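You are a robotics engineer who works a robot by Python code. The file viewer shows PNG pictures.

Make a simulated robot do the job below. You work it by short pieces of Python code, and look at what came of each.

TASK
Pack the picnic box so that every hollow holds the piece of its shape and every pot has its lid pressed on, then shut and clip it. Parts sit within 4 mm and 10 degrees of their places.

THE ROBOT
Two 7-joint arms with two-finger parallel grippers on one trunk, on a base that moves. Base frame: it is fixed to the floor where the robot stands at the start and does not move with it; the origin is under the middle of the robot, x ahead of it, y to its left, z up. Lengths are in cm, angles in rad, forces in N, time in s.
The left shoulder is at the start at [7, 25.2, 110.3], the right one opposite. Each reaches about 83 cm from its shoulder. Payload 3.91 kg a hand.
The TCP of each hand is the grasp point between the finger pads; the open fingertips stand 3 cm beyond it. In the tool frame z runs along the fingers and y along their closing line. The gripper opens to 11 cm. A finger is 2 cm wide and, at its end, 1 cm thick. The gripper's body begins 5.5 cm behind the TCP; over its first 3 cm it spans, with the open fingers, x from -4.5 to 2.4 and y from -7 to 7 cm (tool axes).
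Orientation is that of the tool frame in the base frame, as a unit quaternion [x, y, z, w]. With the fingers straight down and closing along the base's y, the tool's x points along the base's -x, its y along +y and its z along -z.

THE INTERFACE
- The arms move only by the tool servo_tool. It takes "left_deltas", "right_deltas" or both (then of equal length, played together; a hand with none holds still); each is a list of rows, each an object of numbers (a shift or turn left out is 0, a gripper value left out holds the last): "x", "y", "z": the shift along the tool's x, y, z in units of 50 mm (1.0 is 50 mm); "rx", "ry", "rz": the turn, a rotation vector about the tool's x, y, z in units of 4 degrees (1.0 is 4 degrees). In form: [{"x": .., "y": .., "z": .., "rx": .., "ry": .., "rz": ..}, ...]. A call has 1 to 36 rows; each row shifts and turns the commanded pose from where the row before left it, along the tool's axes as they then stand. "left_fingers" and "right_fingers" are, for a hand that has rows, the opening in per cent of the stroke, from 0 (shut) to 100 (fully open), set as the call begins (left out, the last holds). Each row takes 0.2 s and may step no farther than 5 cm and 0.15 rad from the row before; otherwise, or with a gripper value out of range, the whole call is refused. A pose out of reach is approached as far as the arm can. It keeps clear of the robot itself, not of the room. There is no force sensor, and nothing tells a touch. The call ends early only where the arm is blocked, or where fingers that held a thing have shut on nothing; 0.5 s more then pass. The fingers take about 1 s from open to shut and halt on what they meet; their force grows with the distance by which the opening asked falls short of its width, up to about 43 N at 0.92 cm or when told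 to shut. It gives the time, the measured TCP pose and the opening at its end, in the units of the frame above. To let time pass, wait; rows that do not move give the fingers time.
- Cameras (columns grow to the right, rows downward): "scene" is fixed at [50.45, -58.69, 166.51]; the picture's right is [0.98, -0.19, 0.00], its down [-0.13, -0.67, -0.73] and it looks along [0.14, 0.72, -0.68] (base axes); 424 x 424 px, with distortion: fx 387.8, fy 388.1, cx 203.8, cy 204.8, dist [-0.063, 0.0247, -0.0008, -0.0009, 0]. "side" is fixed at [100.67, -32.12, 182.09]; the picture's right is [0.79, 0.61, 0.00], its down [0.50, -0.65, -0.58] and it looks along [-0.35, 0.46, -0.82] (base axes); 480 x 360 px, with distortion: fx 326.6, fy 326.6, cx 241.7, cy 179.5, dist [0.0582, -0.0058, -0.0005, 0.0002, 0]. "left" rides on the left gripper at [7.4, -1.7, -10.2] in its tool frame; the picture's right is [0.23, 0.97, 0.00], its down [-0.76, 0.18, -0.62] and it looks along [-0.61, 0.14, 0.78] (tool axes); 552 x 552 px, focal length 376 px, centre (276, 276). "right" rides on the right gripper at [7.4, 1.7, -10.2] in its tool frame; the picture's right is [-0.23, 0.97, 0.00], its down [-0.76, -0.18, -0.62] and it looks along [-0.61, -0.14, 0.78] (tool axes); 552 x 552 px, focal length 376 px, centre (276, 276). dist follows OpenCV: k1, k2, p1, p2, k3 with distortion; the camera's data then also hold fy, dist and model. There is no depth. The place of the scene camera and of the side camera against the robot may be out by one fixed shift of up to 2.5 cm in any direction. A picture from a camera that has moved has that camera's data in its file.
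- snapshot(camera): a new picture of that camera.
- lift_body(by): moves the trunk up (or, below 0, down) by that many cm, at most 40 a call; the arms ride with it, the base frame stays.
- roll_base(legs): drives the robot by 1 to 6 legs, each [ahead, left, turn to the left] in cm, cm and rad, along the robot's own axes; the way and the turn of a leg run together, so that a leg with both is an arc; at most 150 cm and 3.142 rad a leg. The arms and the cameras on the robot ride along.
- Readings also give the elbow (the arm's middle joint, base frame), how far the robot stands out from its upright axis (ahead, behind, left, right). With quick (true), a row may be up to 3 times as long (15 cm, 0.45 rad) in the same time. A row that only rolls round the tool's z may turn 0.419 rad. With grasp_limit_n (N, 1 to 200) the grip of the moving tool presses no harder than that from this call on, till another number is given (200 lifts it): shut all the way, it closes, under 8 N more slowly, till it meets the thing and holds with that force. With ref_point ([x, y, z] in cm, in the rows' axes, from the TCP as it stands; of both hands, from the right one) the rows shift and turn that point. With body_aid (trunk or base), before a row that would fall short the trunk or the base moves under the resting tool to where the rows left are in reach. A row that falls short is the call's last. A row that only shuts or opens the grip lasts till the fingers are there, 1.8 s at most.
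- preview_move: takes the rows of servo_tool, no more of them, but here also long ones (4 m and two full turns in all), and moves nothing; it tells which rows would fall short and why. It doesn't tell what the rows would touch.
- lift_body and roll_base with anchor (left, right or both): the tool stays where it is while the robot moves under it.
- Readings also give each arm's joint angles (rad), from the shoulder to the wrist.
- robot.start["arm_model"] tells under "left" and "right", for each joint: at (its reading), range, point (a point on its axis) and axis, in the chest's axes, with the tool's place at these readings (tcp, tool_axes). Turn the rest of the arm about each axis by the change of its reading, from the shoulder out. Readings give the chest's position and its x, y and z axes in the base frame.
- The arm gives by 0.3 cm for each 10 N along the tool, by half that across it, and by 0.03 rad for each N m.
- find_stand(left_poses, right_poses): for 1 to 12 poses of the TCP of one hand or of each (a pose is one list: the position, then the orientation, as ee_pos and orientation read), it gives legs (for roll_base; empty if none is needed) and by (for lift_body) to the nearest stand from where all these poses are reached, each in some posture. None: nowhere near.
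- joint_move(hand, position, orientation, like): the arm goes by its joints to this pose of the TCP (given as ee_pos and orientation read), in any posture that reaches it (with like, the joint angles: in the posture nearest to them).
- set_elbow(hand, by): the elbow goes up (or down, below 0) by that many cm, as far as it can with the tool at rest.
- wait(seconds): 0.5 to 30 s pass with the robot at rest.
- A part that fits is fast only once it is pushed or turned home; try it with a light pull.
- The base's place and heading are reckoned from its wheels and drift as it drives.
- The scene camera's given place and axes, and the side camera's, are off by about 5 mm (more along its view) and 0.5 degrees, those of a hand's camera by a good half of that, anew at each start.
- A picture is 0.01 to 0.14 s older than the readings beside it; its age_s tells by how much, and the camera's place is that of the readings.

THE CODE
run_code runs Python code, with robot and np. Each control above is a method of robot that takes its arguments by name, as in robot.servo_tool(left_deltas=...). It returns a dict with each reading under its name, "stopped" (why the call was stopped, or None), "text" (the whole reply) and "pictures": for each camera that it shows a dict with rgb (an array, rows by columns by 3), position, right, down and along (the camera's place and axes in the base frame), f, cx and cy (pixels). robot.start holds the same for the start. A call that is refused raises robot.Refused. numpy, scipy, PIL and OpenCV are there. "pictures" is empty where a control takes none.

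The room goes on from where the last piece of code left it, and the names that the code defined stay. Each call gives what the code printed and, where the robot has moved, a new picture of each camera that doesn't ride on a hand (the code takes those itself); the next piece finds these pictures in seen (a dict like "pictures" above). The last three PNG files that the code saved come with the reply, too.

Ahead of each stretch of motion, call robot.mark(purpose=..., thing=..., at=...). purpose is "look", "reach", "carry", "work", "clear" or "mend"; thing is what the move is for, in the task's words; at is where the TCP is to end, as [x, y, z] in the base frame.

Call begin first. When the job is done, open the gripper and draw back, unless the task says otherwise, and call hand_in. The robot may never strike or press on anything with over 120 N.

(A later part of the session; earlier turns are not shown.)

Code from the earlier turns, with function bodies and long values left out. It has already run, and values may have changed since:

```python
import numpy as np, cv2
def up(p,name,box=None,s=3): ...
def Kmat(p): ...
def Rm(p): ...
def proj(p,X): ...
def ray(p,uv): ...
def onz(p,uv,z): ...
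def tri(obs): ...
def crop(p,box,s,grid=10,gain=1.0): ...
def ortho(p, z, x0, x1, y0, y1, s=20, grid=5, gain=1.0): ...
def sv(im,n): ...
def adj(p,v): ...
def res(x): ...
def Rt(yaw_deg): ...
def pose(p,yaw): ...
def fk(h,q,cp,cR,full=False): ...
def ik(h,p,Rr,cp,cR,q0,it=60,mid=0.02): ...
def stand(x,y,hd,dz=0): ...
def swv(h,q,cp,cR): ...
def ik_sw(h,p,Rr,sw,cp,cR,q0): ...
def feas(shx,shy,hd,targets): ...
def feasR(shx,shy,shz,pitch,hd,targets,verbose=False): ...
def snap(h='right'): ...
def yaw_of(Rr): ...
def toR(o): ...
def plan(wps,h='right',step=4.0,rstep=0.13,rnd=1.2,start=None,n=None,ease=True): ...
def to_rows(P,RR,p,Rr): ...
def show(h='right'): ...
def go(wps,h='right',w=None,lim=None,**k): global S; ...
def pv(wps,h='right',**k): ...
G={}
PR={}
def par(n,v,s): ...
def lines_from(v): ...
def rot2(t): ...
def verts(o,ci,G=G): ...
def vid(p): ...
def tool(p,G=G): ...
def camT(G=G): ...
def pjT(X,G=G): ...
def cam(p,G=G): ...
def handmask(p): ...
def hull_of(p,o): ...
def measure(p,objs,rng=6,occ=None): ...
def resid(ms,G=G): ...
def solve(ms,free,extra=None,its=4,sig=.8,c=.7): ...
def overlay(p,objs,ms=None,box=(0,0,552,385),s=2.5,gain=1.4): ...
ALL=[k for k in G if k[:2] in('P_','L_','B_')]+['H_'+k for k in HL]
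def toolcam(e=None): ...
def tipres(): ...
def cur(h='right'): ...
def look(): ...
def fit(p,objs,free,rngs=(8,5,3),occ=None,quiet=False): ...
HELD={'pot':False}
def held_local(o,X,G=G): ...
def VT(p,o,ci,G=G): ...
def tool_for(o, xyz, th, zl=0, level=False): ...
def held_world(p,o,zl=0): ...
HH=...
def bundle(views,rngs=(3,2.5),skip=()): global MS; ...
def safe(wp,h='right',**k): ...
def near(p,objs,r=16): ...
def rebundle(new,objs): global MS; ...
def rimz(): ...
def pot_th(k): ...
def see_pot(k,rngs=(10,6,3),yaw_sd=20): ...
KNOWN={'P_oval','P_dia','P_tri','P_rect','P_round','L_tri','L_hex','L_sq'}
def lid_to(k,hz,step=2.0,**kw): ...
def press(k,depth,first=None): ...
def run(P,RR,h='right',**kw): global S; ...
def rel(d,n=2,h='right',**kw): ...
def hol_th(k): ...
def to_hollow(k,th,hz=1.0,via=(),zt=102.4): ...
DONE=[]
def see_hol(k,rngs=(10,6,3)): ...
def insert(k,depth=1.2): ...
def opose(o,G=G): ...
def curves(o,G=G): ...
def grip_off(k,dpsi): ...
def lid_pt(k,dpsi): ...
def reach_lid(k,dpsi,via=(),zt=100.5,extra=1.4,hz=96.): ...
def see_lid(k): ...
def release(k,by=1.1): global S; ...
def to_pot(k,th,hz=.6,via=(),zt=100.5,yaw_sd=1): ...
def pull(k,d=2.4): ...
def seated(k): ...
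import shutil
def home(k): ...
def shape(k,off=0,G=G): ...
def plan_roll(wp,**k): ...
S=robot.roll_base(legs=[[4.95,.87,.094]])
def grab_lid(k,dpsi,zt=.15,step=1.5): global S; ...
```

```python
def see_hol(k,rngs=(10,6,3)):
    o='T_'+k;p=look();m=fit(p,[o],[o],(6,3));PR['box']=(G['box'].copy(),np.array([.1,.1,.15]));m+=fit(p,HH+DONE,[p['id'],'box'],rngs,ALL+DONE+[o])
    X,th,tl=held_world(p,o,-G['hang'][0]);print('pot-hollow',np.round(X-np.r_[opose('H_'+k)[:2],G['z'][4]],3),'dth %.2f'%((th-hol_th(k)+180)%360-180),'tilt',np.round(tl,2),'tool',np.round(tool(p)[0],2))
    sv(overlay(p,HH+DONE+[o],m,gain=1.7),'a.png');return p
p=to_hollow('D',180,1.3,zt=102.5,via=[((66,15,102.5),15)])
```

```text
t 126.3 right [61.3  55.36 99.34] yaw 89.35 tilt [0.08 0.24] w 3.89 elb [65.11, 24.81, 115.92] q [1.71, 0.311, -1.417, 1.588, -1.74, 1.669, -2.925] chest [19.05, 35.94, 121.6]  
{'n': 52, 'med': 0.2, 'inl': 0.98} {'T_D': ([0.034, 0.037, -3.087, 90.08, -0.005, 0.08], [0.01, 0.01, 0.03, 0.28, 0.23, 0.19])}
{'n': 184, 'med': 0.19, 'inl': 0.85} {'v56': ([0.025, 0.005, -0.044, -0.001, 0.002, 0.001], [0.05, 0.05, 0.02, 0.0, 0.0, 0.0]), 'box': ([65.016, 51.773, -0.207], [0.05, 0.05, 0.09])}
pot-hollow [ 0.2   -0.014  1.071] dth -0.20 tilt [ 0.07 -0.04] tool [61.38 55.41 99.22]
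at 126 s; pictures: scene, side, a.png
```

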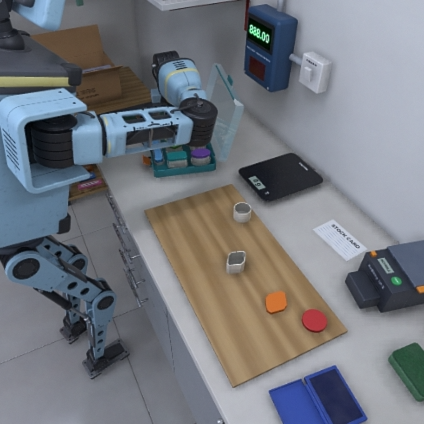

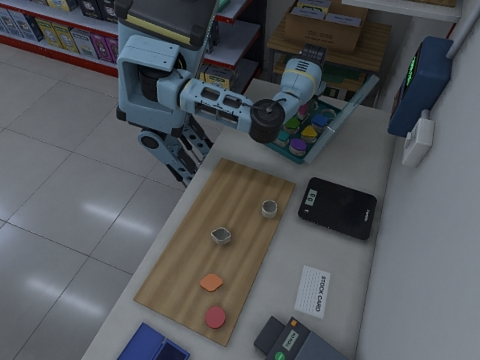

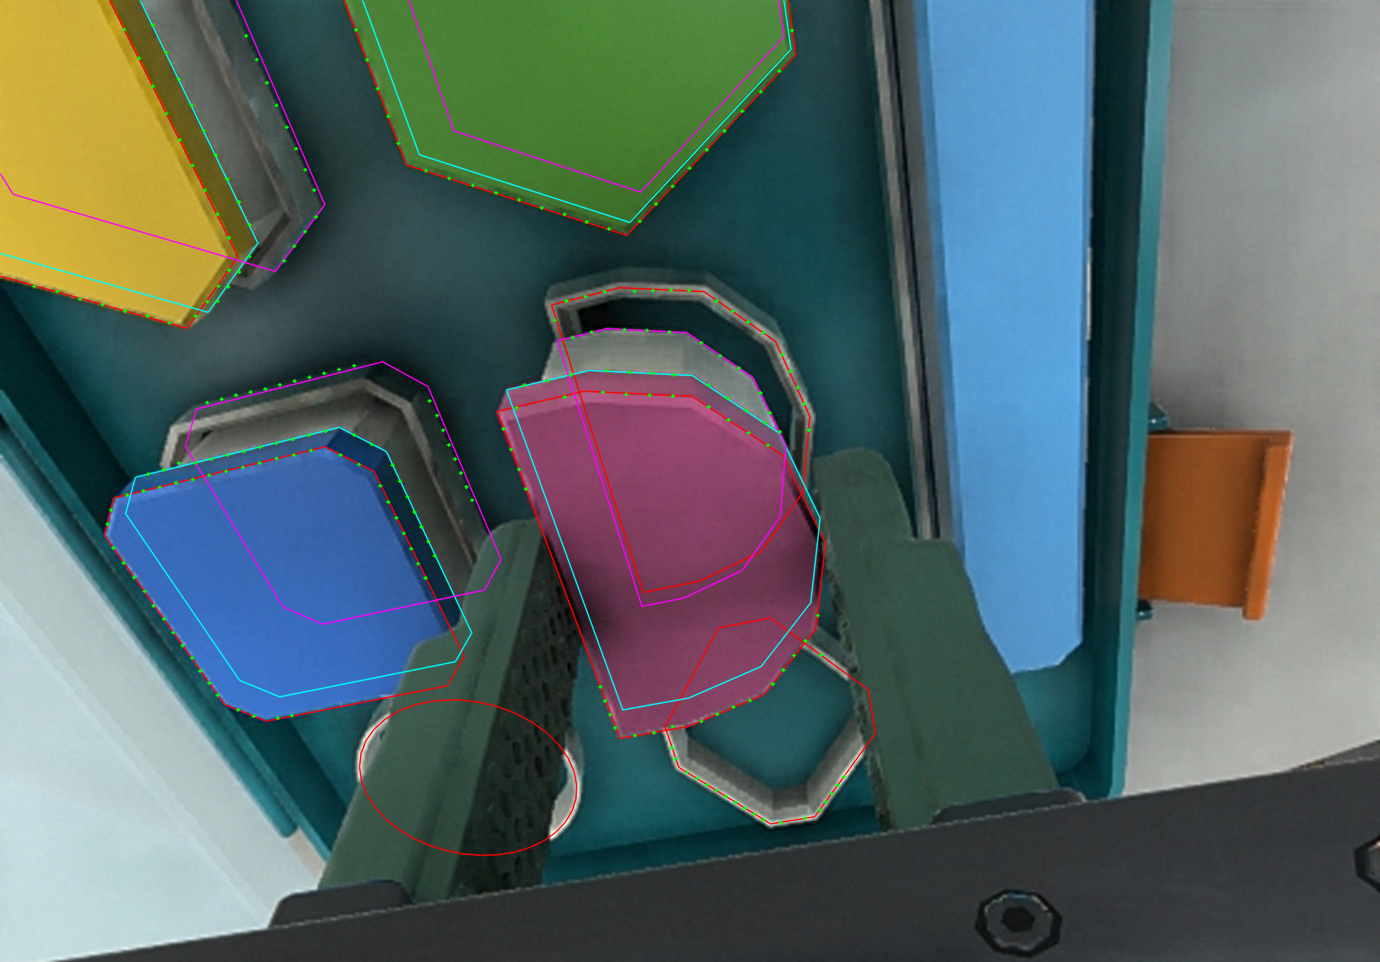

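```python
PCLIP3=p
p=insert('D');shutil.copy('a.png','c.png');PCLIP4=p
assert seated('D')
release('D',1.1)
G['L_round'][2]=0
p=reach_lid('round',-40,zt=100.7)
```

```text
t 127.6 right [61.2  55.36 97.15] yaw 89.92 tilt [0.   0.16] w 3.89 elb [64.76, 24.4, 114.66] q [1.681, 0.311, -1.44, 1.585, -1.768, 1.639, -2.934] chest [19.05, 35.95, 121.6]  
{'n': 53, 'med': 0.16, 'inl': 0.91} {'T_D': ([0.02, 0.042, -3.066, 89.969, 0.03, 0.39], [0.01, 0.01, 0.03, 0.28, 0.25, 0.21])}
{'n': 158, 'med': 0.19, 'inl': 0.82} {'v57': ([0.008, 0.001, 0.048, -0.001, 0.002, 0.001], [0.05, 0.05, 0.02, 0.0, 0.0, 0.0]), 'box': ([64.992, 51.769, -0.243], [0.05, 0.05, 0.09])}
pot-hollow [-0.004 -0.11  -0.921] dth 0.14 tilt [0.12 0.31] tool [61.16 55.35 97.21]
t 128.2 right [61.29 55.37 97.15] yaw 89.84 tilt [ 0.08 -0.41] w 5.02 elb [64.77, 24.84, 114.8] q [1.681, 0.305, -1.442, 1.578, -1.766, 1.642, -2.934] chest [19.05, 35.97, 121.59]  
t 133.3 right [ 82.34 -20.4   95.4 ] yaw -39.88 tilt [-0.1  0.4] w 6.72 elb [53.35, -11.79, 119.58] q [1.414, 1.531, -1.344, 0.826, -1.412, 1.384, -2.646] chest [18.99, 35.77, 121.48]  
{'n': 4, 'med': 0.09, 'inl': 1.0} {'v58': ([-0.006, 0.027, -0.003, 0.0, 0.0, -0.0], [0.03, 0.02, 0.06, 0.0, 0.0, 0.0])}
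{'n': 39, 'med': 0.24, 'inl': 0.82} {'L_round': ([82.252, -20.318, -0.0], [0.01, 0.01, 0.01])}
lid moved [-0.01  0.04 -0.  ] tool [ 82.3  -20.41  95.36]
at 133 s; pictures: scene, side, c.png, a.png
```

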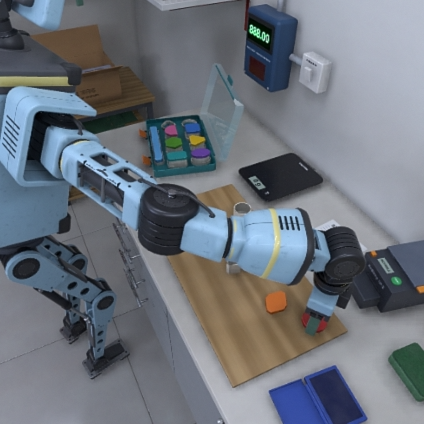

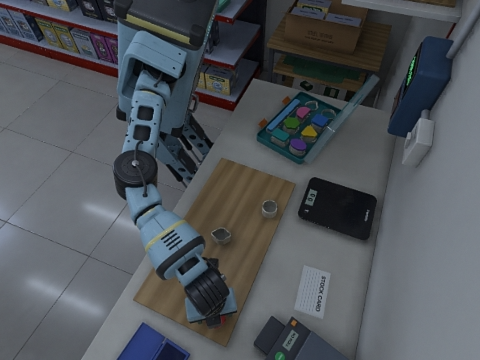

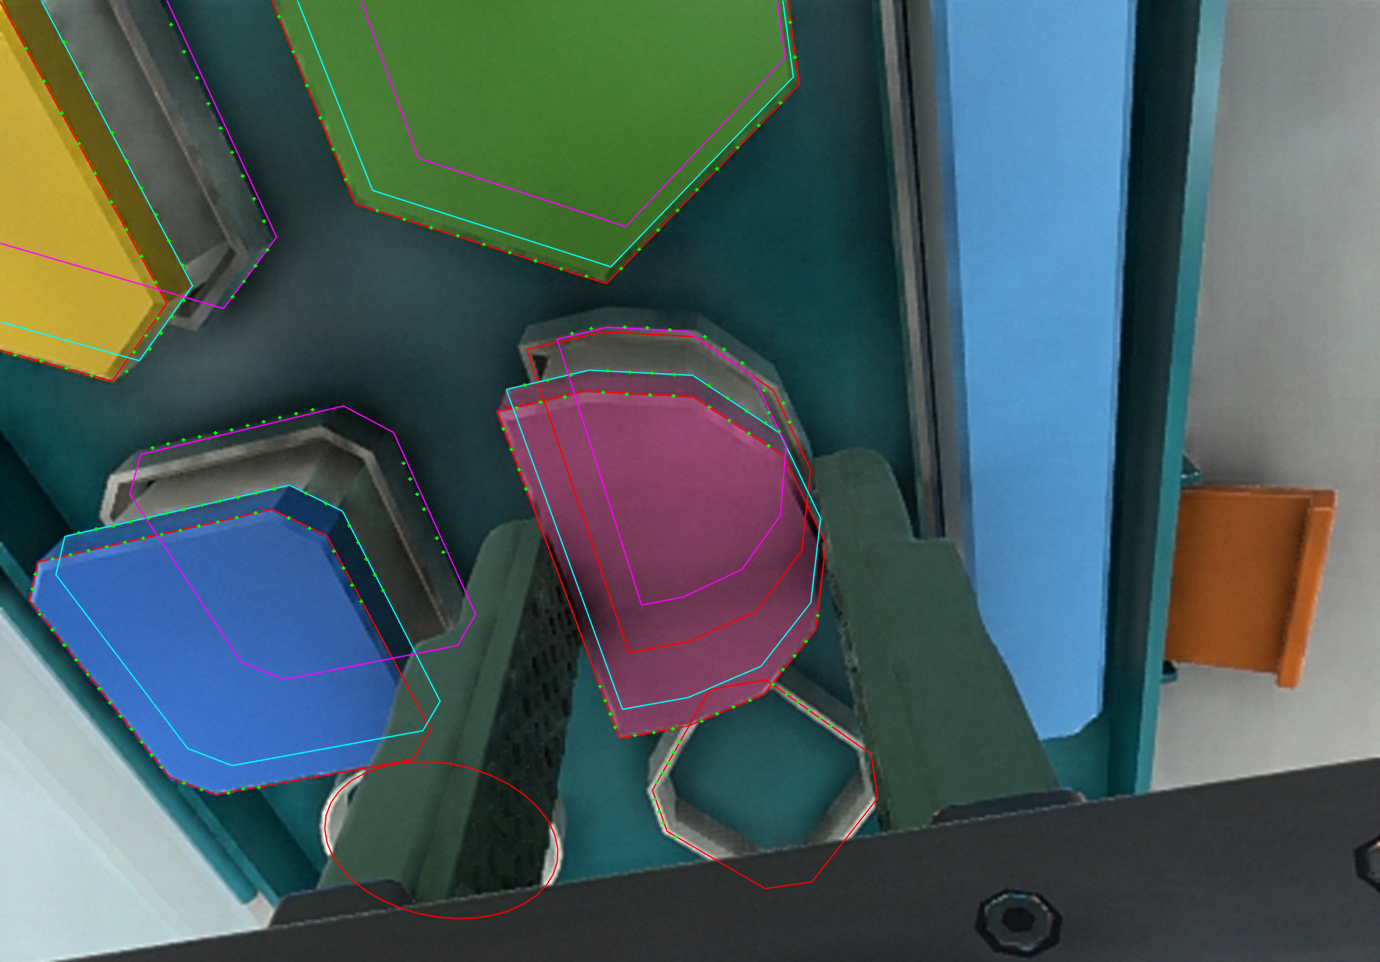

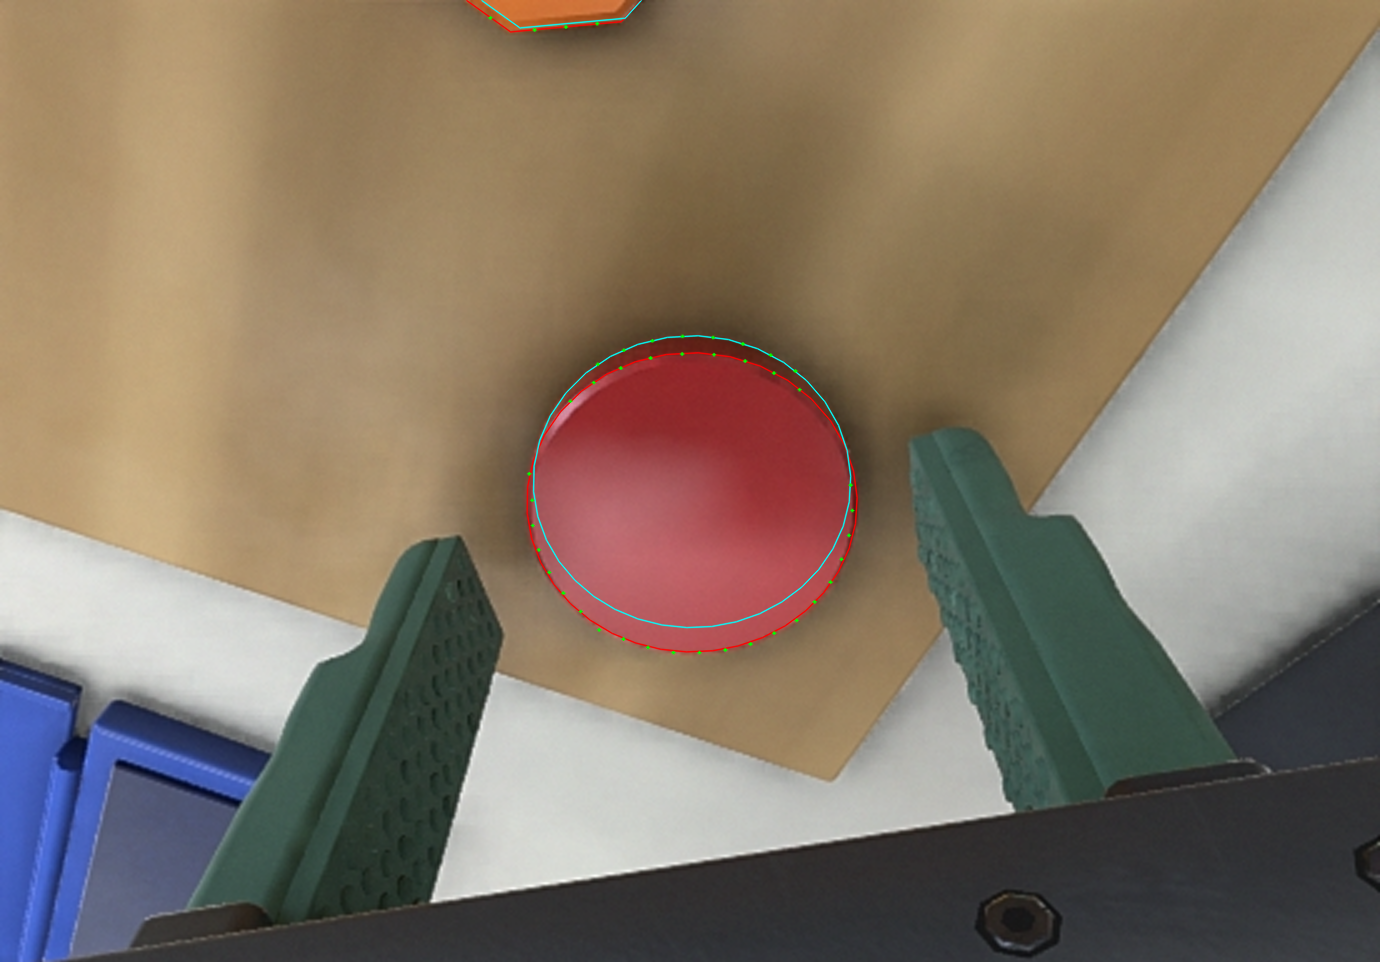

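```python
p=grab_lid('round',-40)
G['P_round'][2]=0
p=to_pot('round',20,.8,zt=100.,yaw_sd=.01)
```

```text
t 134.0 right [ 82.35 -20.42  94.07] yaw -39.99 tilt [-0.15 -0.07] w 6.72 elb [53.32, -11.49, 119.4] q [1.384, 1.522, -1.36, 0.827, -1.393, 1.346, -2.641] chest [19.0, 35.78, 121.48]  
{'n': 4, 'med': 0.12, 'inl': 1.0} {'v59': ([0.027, -0.008, -0.002, -0.0, -0.0, -0.0], [0.03, 0.02, 0.06, 0.0, 0.0, 0.0])}
{'n': 42, 'med': 0.39, 'inl': 0.88} {'L_round': ([82.3, -20.402, -0.0], [0.01, 0.01, 0.01])}
lid moved [ 0.05 -0.08 -0.  ] tool [ 82.32 -20.38  94.02]
t 135.0 right [ 82.35 -20.42  94.05] yaw -39.99 tilt [-0.04 -0.11] w 5.16 elb [53.32, -11.49, 119.4] q [1.384, 1.522, -1.36, 0.827, -1.391, 1.346, -2.641] chest [19.0, 35.78, 121.47]  
{'n': 4, 'med': 0.09, 'inl': 1.0} {'v60': ([0.028, -0.006, -0.002, -0.0, -0.0, -0.0], [0.03, 0.02, 0.06, 0.0, 0.0, 0.0])}
{'n': 33, 'med': 0.19, 'inl': 1.0} {'T_round': ([-0.019, 0.029, -3.094, 40.0, 0.033, -0.088], [0.02, 0.01, 0.03, 0.01, 0.28, 0.26])}
expected width 5.28 tool [ 82.32203031 -20.37973843  94.00234361] (array([ 82.3222937 , -20.35248835,  90.90812726]), np.float64(0.014397699154349637), array([-0.01477244,  0.17276926]))
t 137.8 right [75.37 14.18 98.25] yaw -20.15 tilt [0.47 0.03] w 5.16 elb [55.56, -9.36, 119.26] q [1.545, 1.431, -1.316, 1.897, -1.646, 1.504, -1.806] chest [19.0, 35.73, 121.49]  
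{'n': 29, 'med': 0.16, 'inl': 1.0} {'T_round': ([-0.014, 0.033, -3.102, 40.0, 0.055, -0.058], [0.02, 0.01, 0.03, 0.01, 0.28, 0.27])}
nothing measured
{'n': 12, 'med': 0.1, 'inl': 1.0} {'P_round': ([75.316, 13.992, -0.0], [0.01, 0.02, 0.01])}
pot moved [-0.04 -0.05 -0.  ] | lid-pot [0.04  0.289 0.981] dth -0.09 tilt [-0.5  -0.09] tool [75.33 14.24 98.18]
at 138 s; pictures: scene, side, b.png, a.png
```

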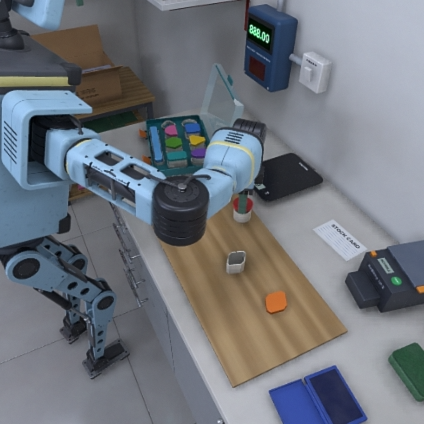

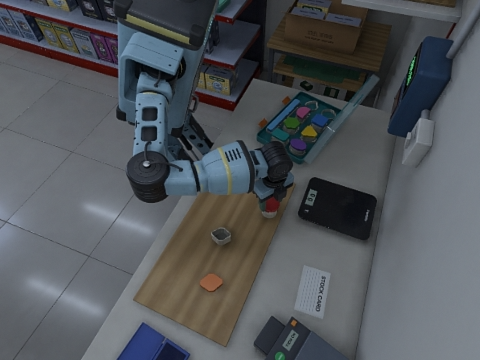

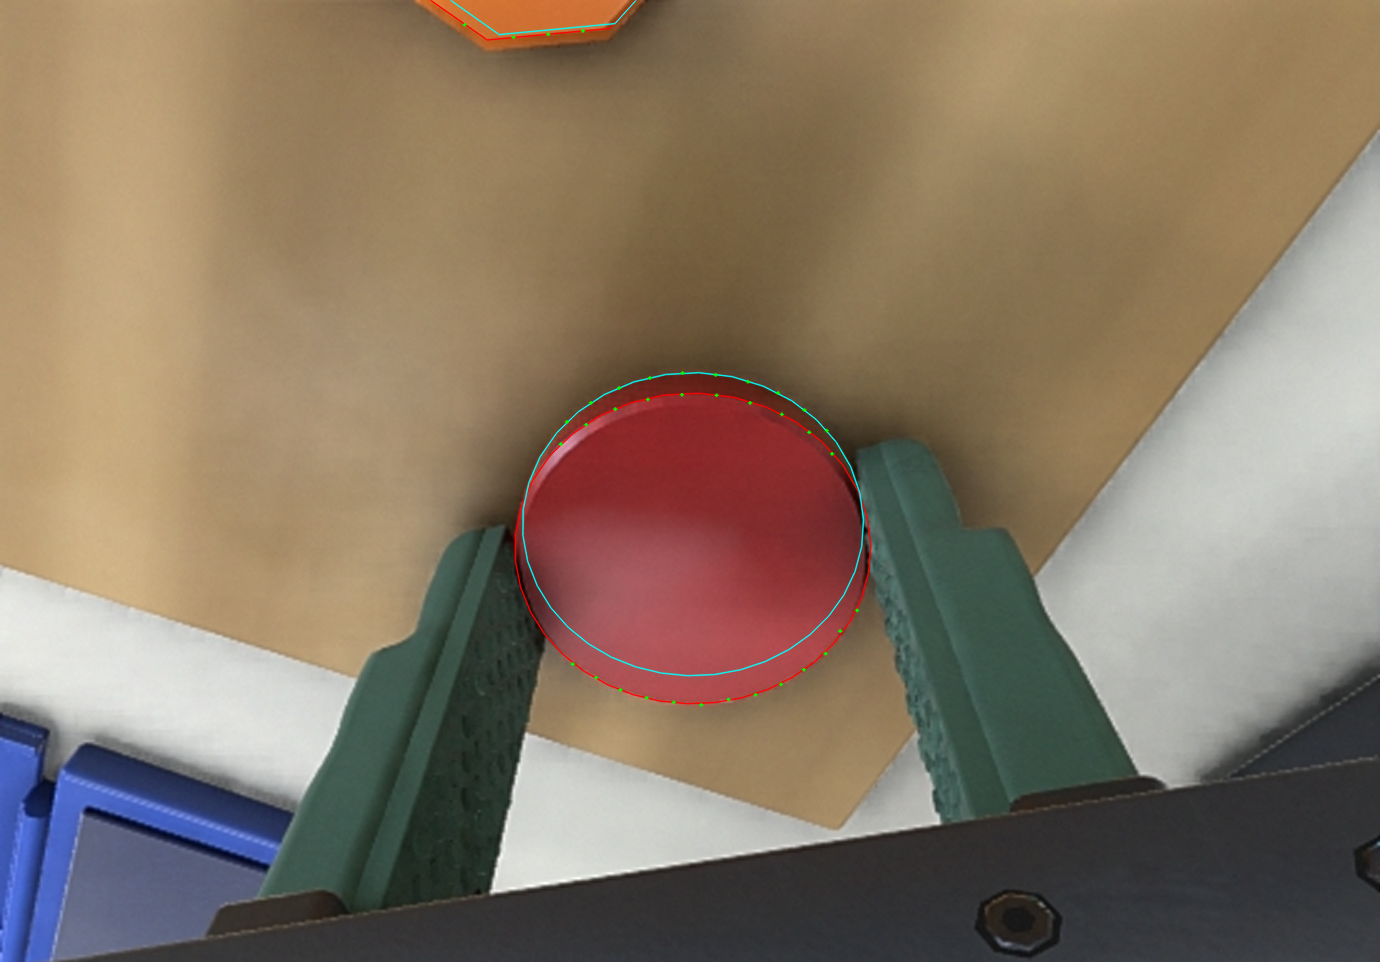

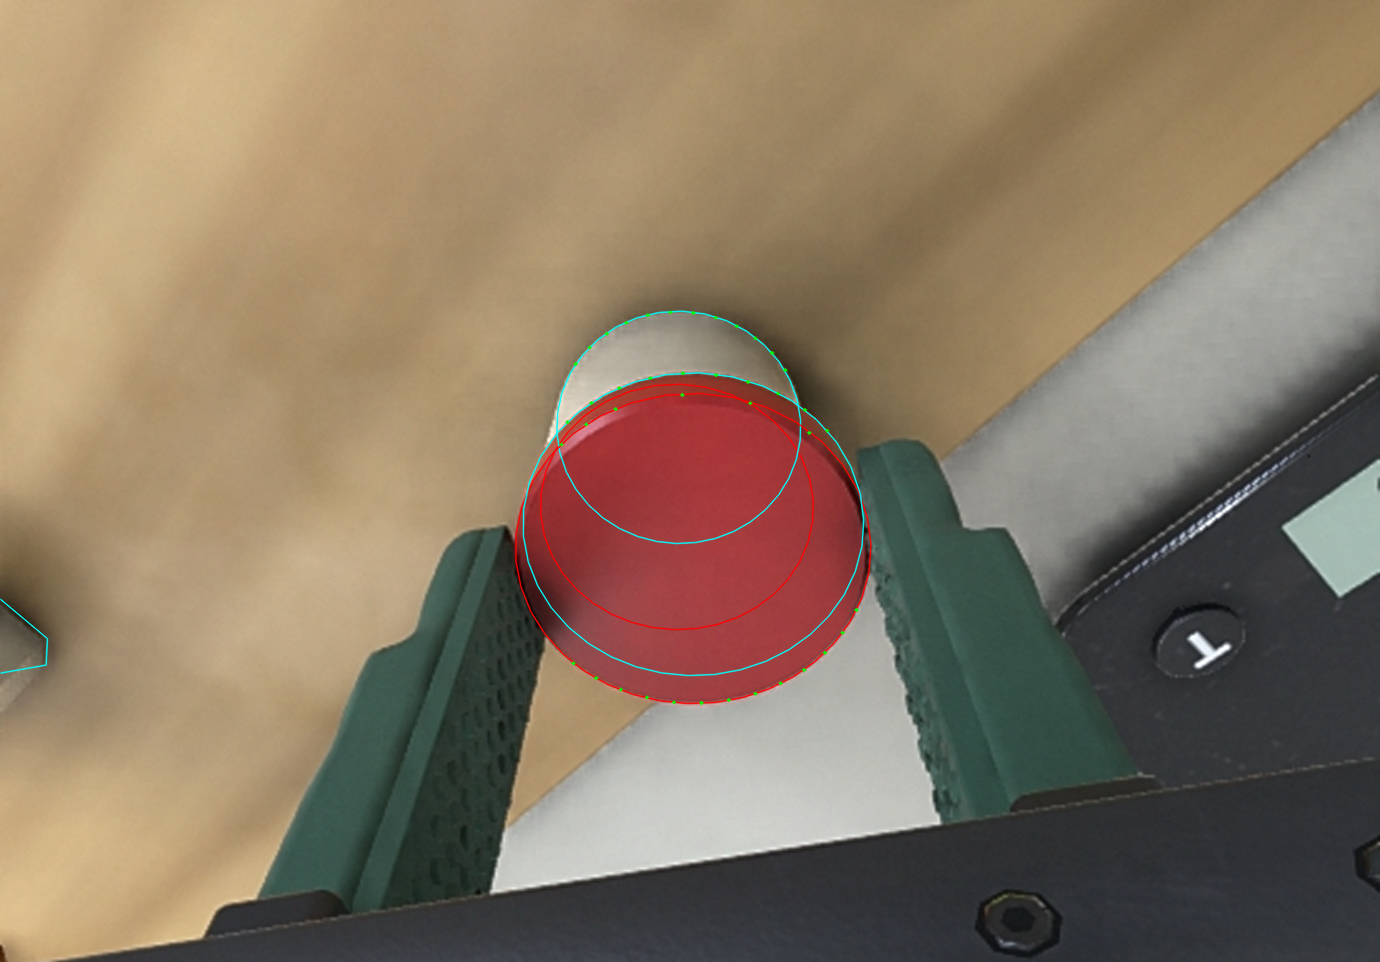

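```python
p=home('round')
```

```text
t 139.6 right [75.32 13.86 96.72] yaw -20.15 tilt [0.36 0.05] w 5.16 elb [55.72, -9.27, 119.05] q [1.511, 1.433, -1.326, 1.88, -1.658, 1.466, -1.822] chest [18.85, 35.94, 121.58]  
{'n': 29, 'med': 0.1, 'inl': 1.0} {'T_round': ([-0.009, 0.034, -3.115, 40.0, 0.023, -0.064], [0.02, 0.01, 0.03, 0.01, 0.28, 0.27])}
nothing measured
{'n': 12, 'med': 0.07, 'inl': 1.0} {'P_round': ([75.323, 13.894, -0.0], [0.01, 0.02, 0.5])}
pot moved [ 0.01 -0.1  -0.  ] | lid-pot [-0.031  0.023 -0.464] dth -0.14 tilt [-0.39 -0.01] tool [75.27 13.88 96.75]
t 140.6 right [75.09 13.88 97.89] yaw -20.15 tilt [-0.09  0.13] w 5.16 elb [55.22, -9.65, 119.34] q [1.525, 1.445, -1.304, 1.897, -1.639, 1.497, -1.82] chest [18.97, 35.9, 121.61]  
nothing measured
{'n': 40, 'med': 0.13, 'inl': 1.0} {'T_round': ([0.004, 0.032, -3.131, 40.0, -0.015, -0.288], [0.01, 0.01, 0.03, 0.01, 0.23, 0.2])}
lifted 1.12 pot edge resid [np.float64(0.2)]
at 141 s; pictures: scene, side, a.png, b.png
```

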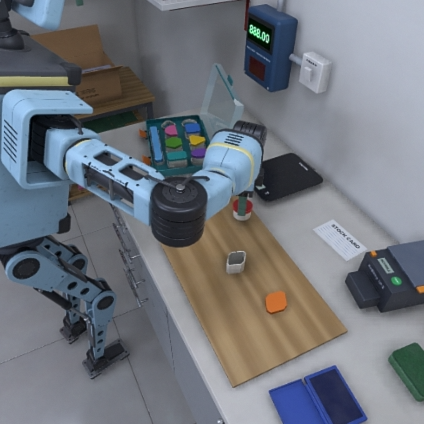

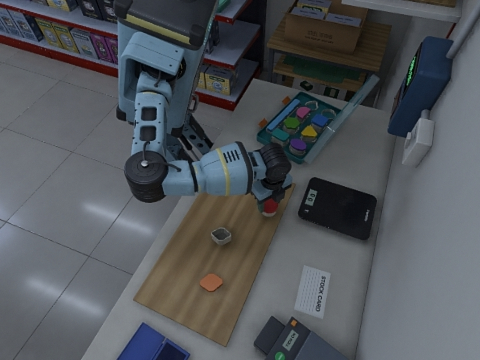

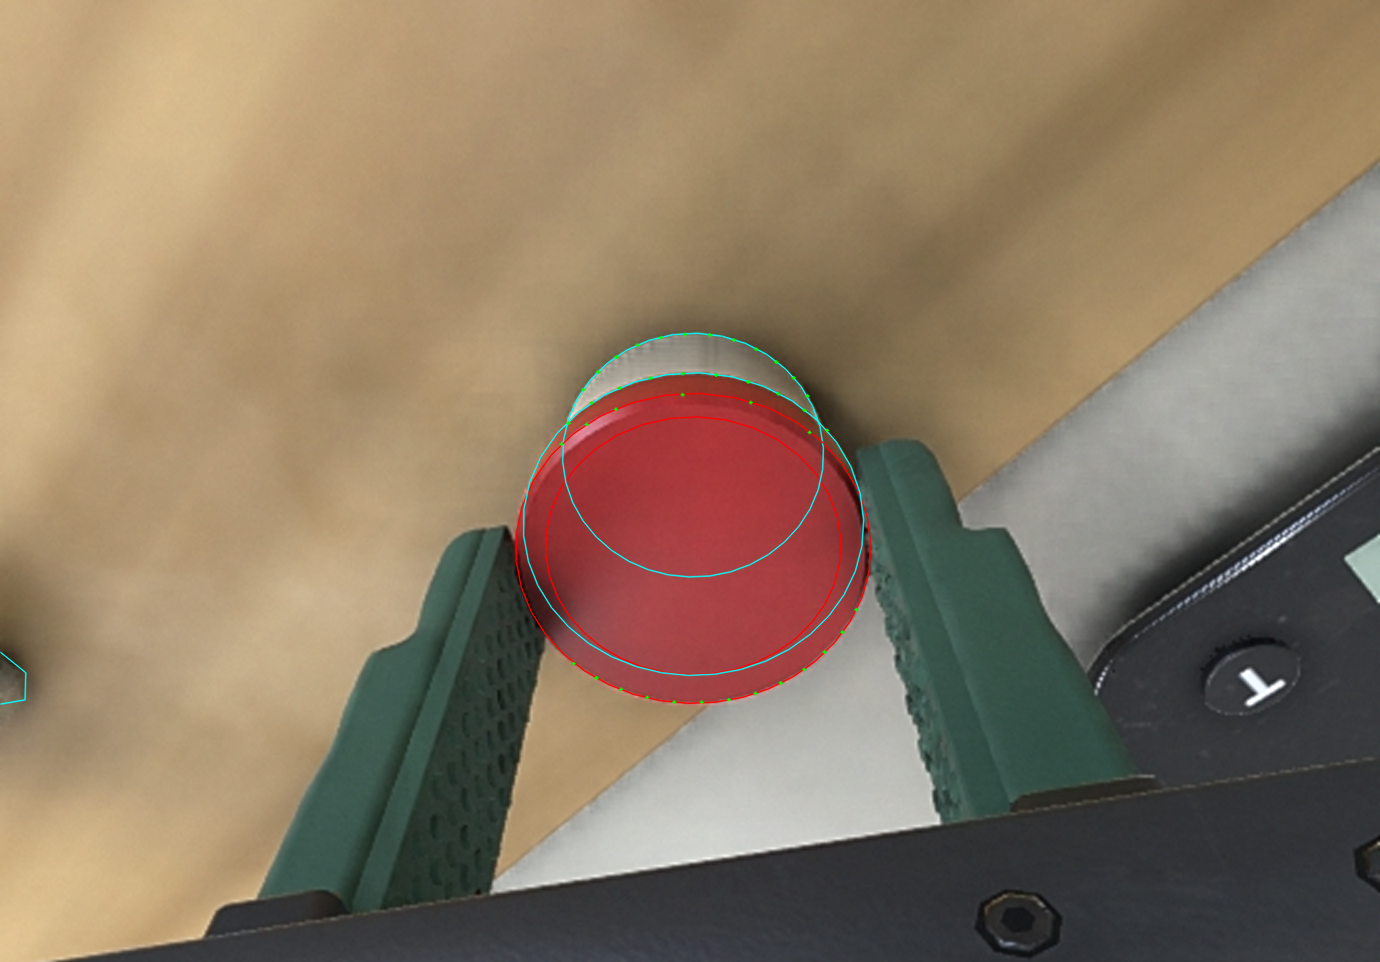

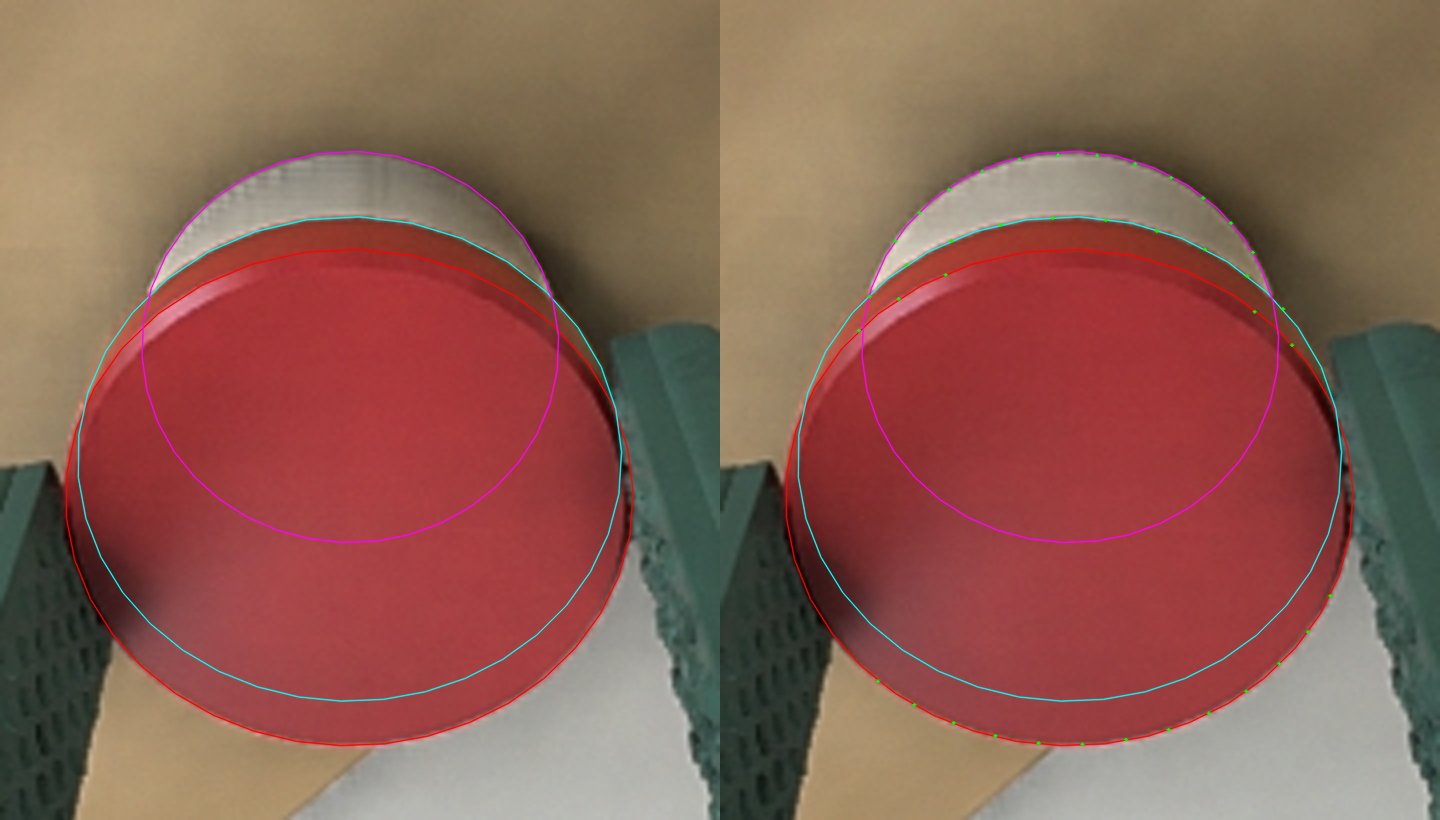

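```python
p=to_hollow('round',40,1.3,zt=102.2,via=[((67,30,102.2),-8)])
```

```text
t 144.3 right [68.93 62.81 99.39] yaw 0.11 tilt [-0.34  0.23] w 5.16 elb [60.94, 32.87, 117.2] q [1.758, 0.04, -1.4, 0.944, -1.766, 1.627, -1.735] chest [19.06, 35.84, 121.5]  
{'n': 45, 'med': 0.18, 'inl': 1.0} {'T_round': ([-0.003, 0.028, -3.114, 40.0, 0.003, -0.181], [0.01, 0.01, 0.03, 0.01, 0.23, 0.18])}
{'n': 184, 'med': 0.27, 'inl': 0.85} {'v64': ([-0.011, -0.03, 0.032, 0.0, 0.003, -0.001], [0.05, 0.05, 0.02, 0.0, 0.0, 0.0]), 'box': ([65.024, 51.853, -0.119], [0.05, 0.05, 0.09])}
pot-hollow [-0.027 -0.086  1.212] dth 0.06 tilt [ 0.35 -0.14] tool [68.87 62.79 99.39]
at 144 s; pictures: scene, side, a.png
```

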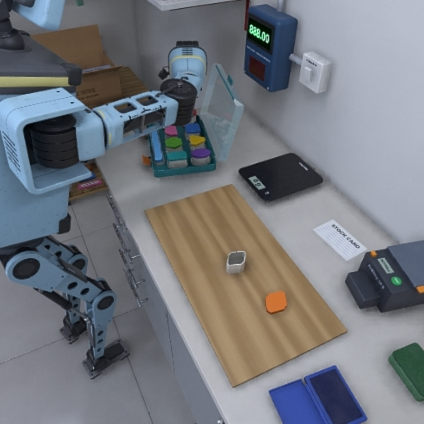

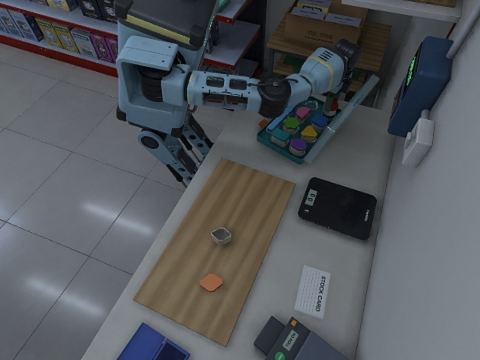

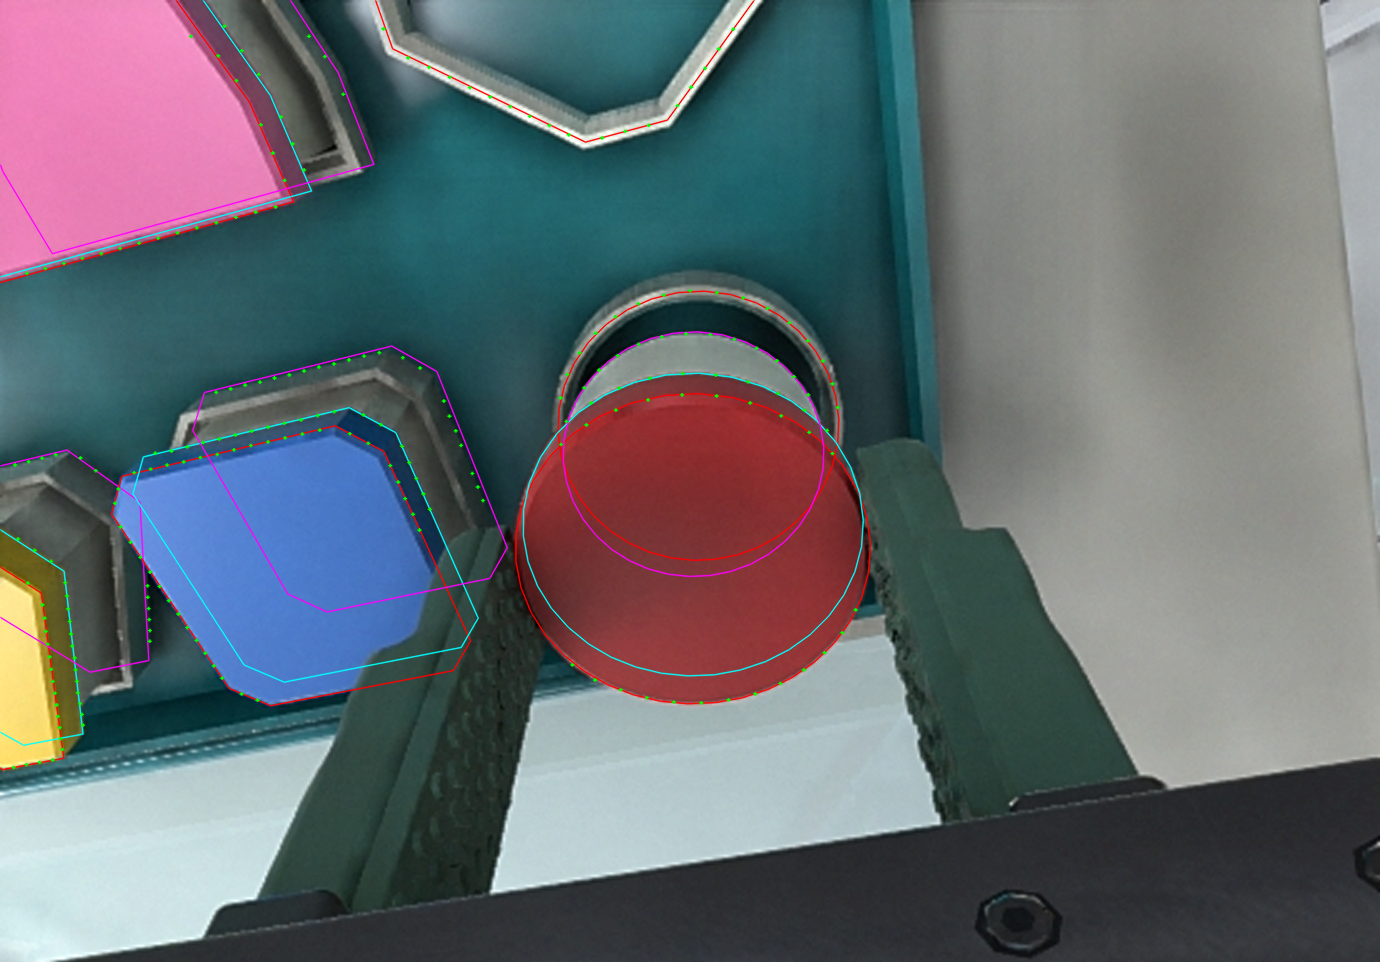

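```python
PH2=p
p=insert('round');shutil.copy('a.png','c.png')
assert seated('round')
release('round',.9)
dps=-90-np.degrees(G['s_dia'][3]);print(dps,grip_off('dia',dps))
p=reach_lid('dia',dps,zt=100.7,via=[((66.5,34,100.7),-25)],hz=96.3)
```

```text
t 145.5 right [68.84 62.84 97.17] yaw 0.11 tilt [ 0.57 -0.11] w 5.16 elb [60.78, 33.24, 116.26] q [1.728, 0.033, -1.424, 0.937, -1.792, 1.59, -1.731] chest [19.01, 35.85, 121.52]  
{'n': 43, 'med': 0.25, 'inl': 0.81} {'T_round': ([-0.031, 0.03, -3.038, 40.0, -0.086, -0.19], [0.01, 0.01, 0.03, 0.01, 0.25, 0.21])}
{'n': 128, 'med': 0.26, 'inl': 0.82} {'v65': ([-0.004, 0.003, 0.018, 0.0, 0.004, -0.0], [0.05, 0.05, 0.02, 0.0, 0.0, 0.0]), 'box': ([65.036, 51.845, -0.113], [0.05, 0.05, 0.1])}
pot-hollow [-0.008  0.017 -0.872] dth 0.04 tilt [-0.58  0.13] tool [68.83 62.91 97.23]
t 146.4 right [68.73 62.94 96.91] yaw 0.23 tilt [ 0.34 -0.34] w 6.07 elb [60.84, 33.24, 116.29] q [1.724, 0.031, -1.426, 0.93, -1.792, 1.59, -1.737] chest [19.02, 35.87, 121.49]  
-143.55647096952205 (np.float64(8.881784197001252e-16), np.float64(4.631776936459532))
t 151.5 right [ 75.44 -14.22  96.16] yaw -102.18 tilt [-0.32  0.03] w 6.07 elb [45.49, -15.73, 123.52] q [1.456, 1.813, -1.454, 1.461, -1.433, 1.286, -1.201] chest [19.02, 35.86, 121.54]  
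nothing measured
{'n': 57, 'med': 0.18, 'inl': 0.82} {'L_dia': ([75.605, -14.246, 41.202], [0.01, 0.01, 0.29])}
lid moved [ 0.04 -0.01 -0.04] tool [ 75.41 -14.2   96.13]
at 151 s; pictures: scene, side, c.png, a.png
```

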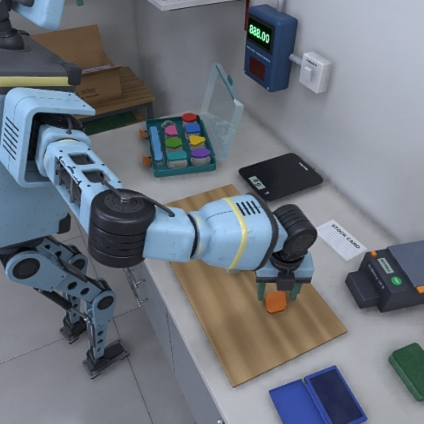

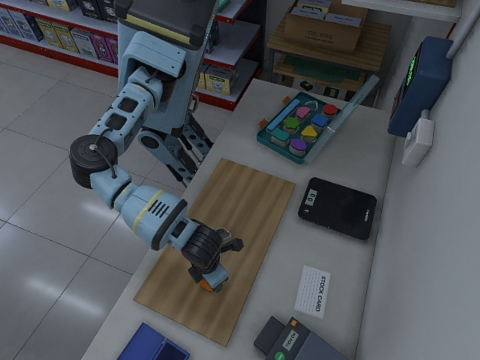

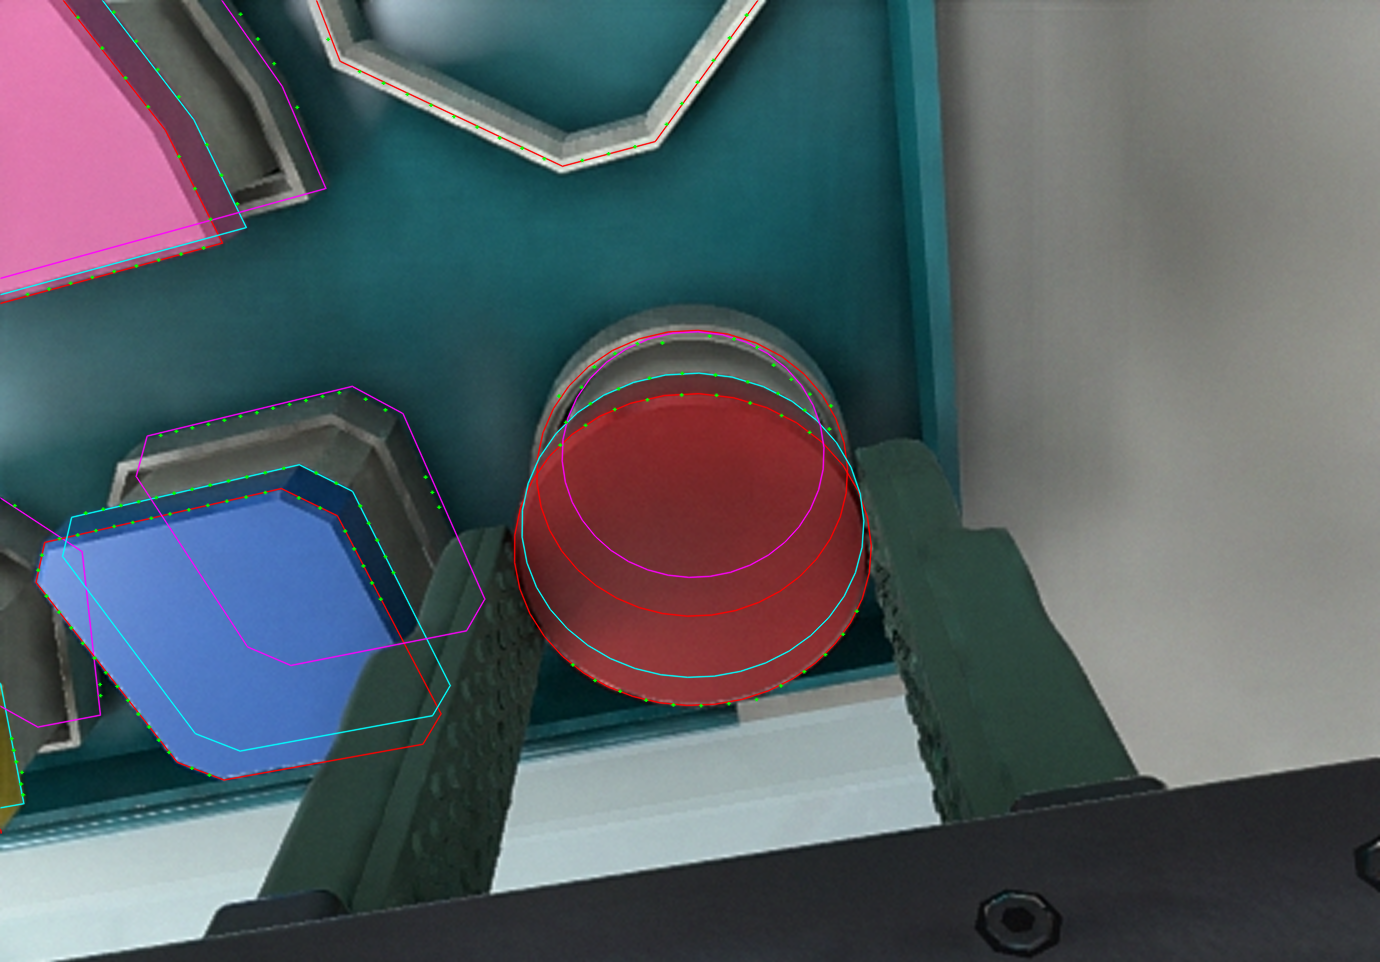

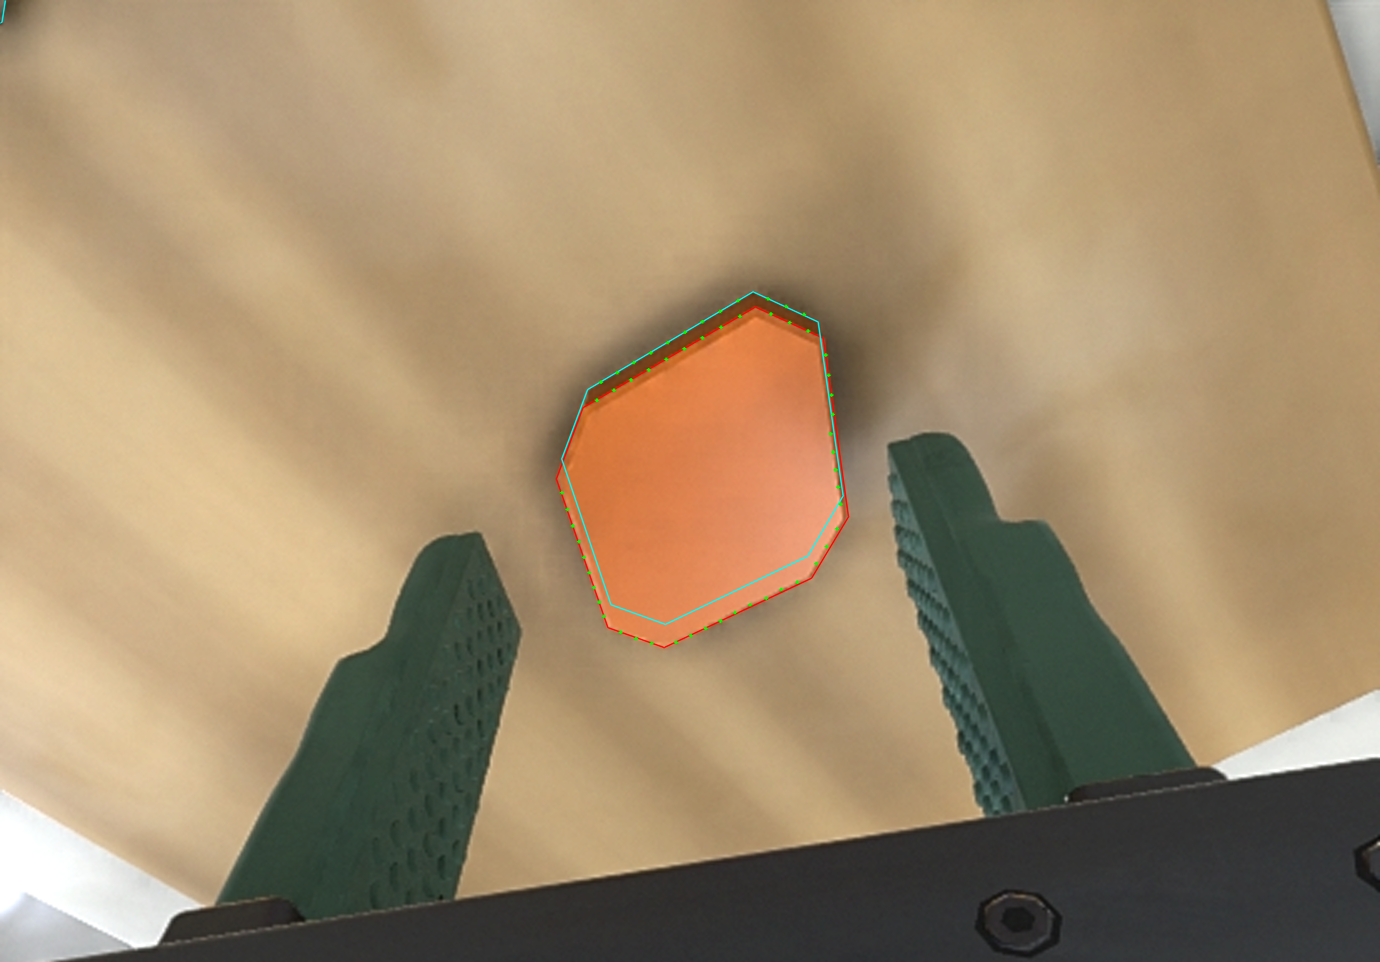

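```python
p=grab_lid('dia',dps)
p=to_pot('dia',31.7,.8,zt=99.6)
```

```text
t 152.4 right [ 75.69 -14.35  94.05] yaw -102.66 tilt [ 0.3 -0.2] w 6.07 elb [46.75, -15.5, 123.04] q [1.431, 1.791, -1.496, 1.438, -1.424, 1.218, -1.201] chest [19.02, 35.86, 121.54]  
nothing measured
{'n': 56, 'med': 0.31, 'inl': 0.86} {'L_dia': ([75.556, -14.293, 41.822], [0.01, 0.01, 0.29])}
lid moved [-0.05 -0.05  0.62] tool [ 75.66 -14.36  94.08]
t 153.5 right [ 75.68 -14.38  94.05] yaw -102.75 tilt [0.27 0.21] w 4.54 elb [46.44, -15.68, 123.16] q [1.431, 1.791, -1.497, 1.435, -1.414, 1.215, -1.208] chest [19.02, 35.86, 121.54]  
nothing measured
{'n': 41, 'med': 0.1, 'inl': 0.95} {'T_dia': ([-0.11, 0.027, -3.143, 144.114, -0.083, -0.057], [0.02, 0.01, 0.03, 0.32, 0.28, 0.26])}
expected width 4.63 tool [ 75.69465656 -14.38283596  94.01309869] (array([ 75.76073336, -14.26983292,  90.87076583]), np.float64(41.386188788758304), array([-0.19463457, -0.18053634]))
t 155.4 right [69.27 -2.3  97.95] yaw -112.33 tilt [-0.1  -0.06] w 4.54 elb [43.13, -17.03, 124.63] q [1.471, 1.902, -1.405, 1.977, -1.538, 1.314, -0.578] chest [18.98, 35.88, 121.69]  
{'n': 29, 'med': 0.15, 'inl': 1.0} {'T_dia': ([-0.103, 0.021, -3.18, 143.906, -0.036, 0.05], [0.02, 0.01, 0.03, 0.37, 0.29, 0.29])}
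nothing measured
{'n': 10, 'med': 0.05, 'inl': 1.0} {'P_dia': ([69.328, -2.355, 31.789], [0.03, 0.02, 0.68])}
pot moved [-0.   -0.04  0.04] | lid-pot [-0.07   0.105  0.661] dth -0.24 tilt [ 0.14 -0.01] tool [69.21 -2.34 97.94]
at 155 s; pictures: scene, side, b.png, a.png
```

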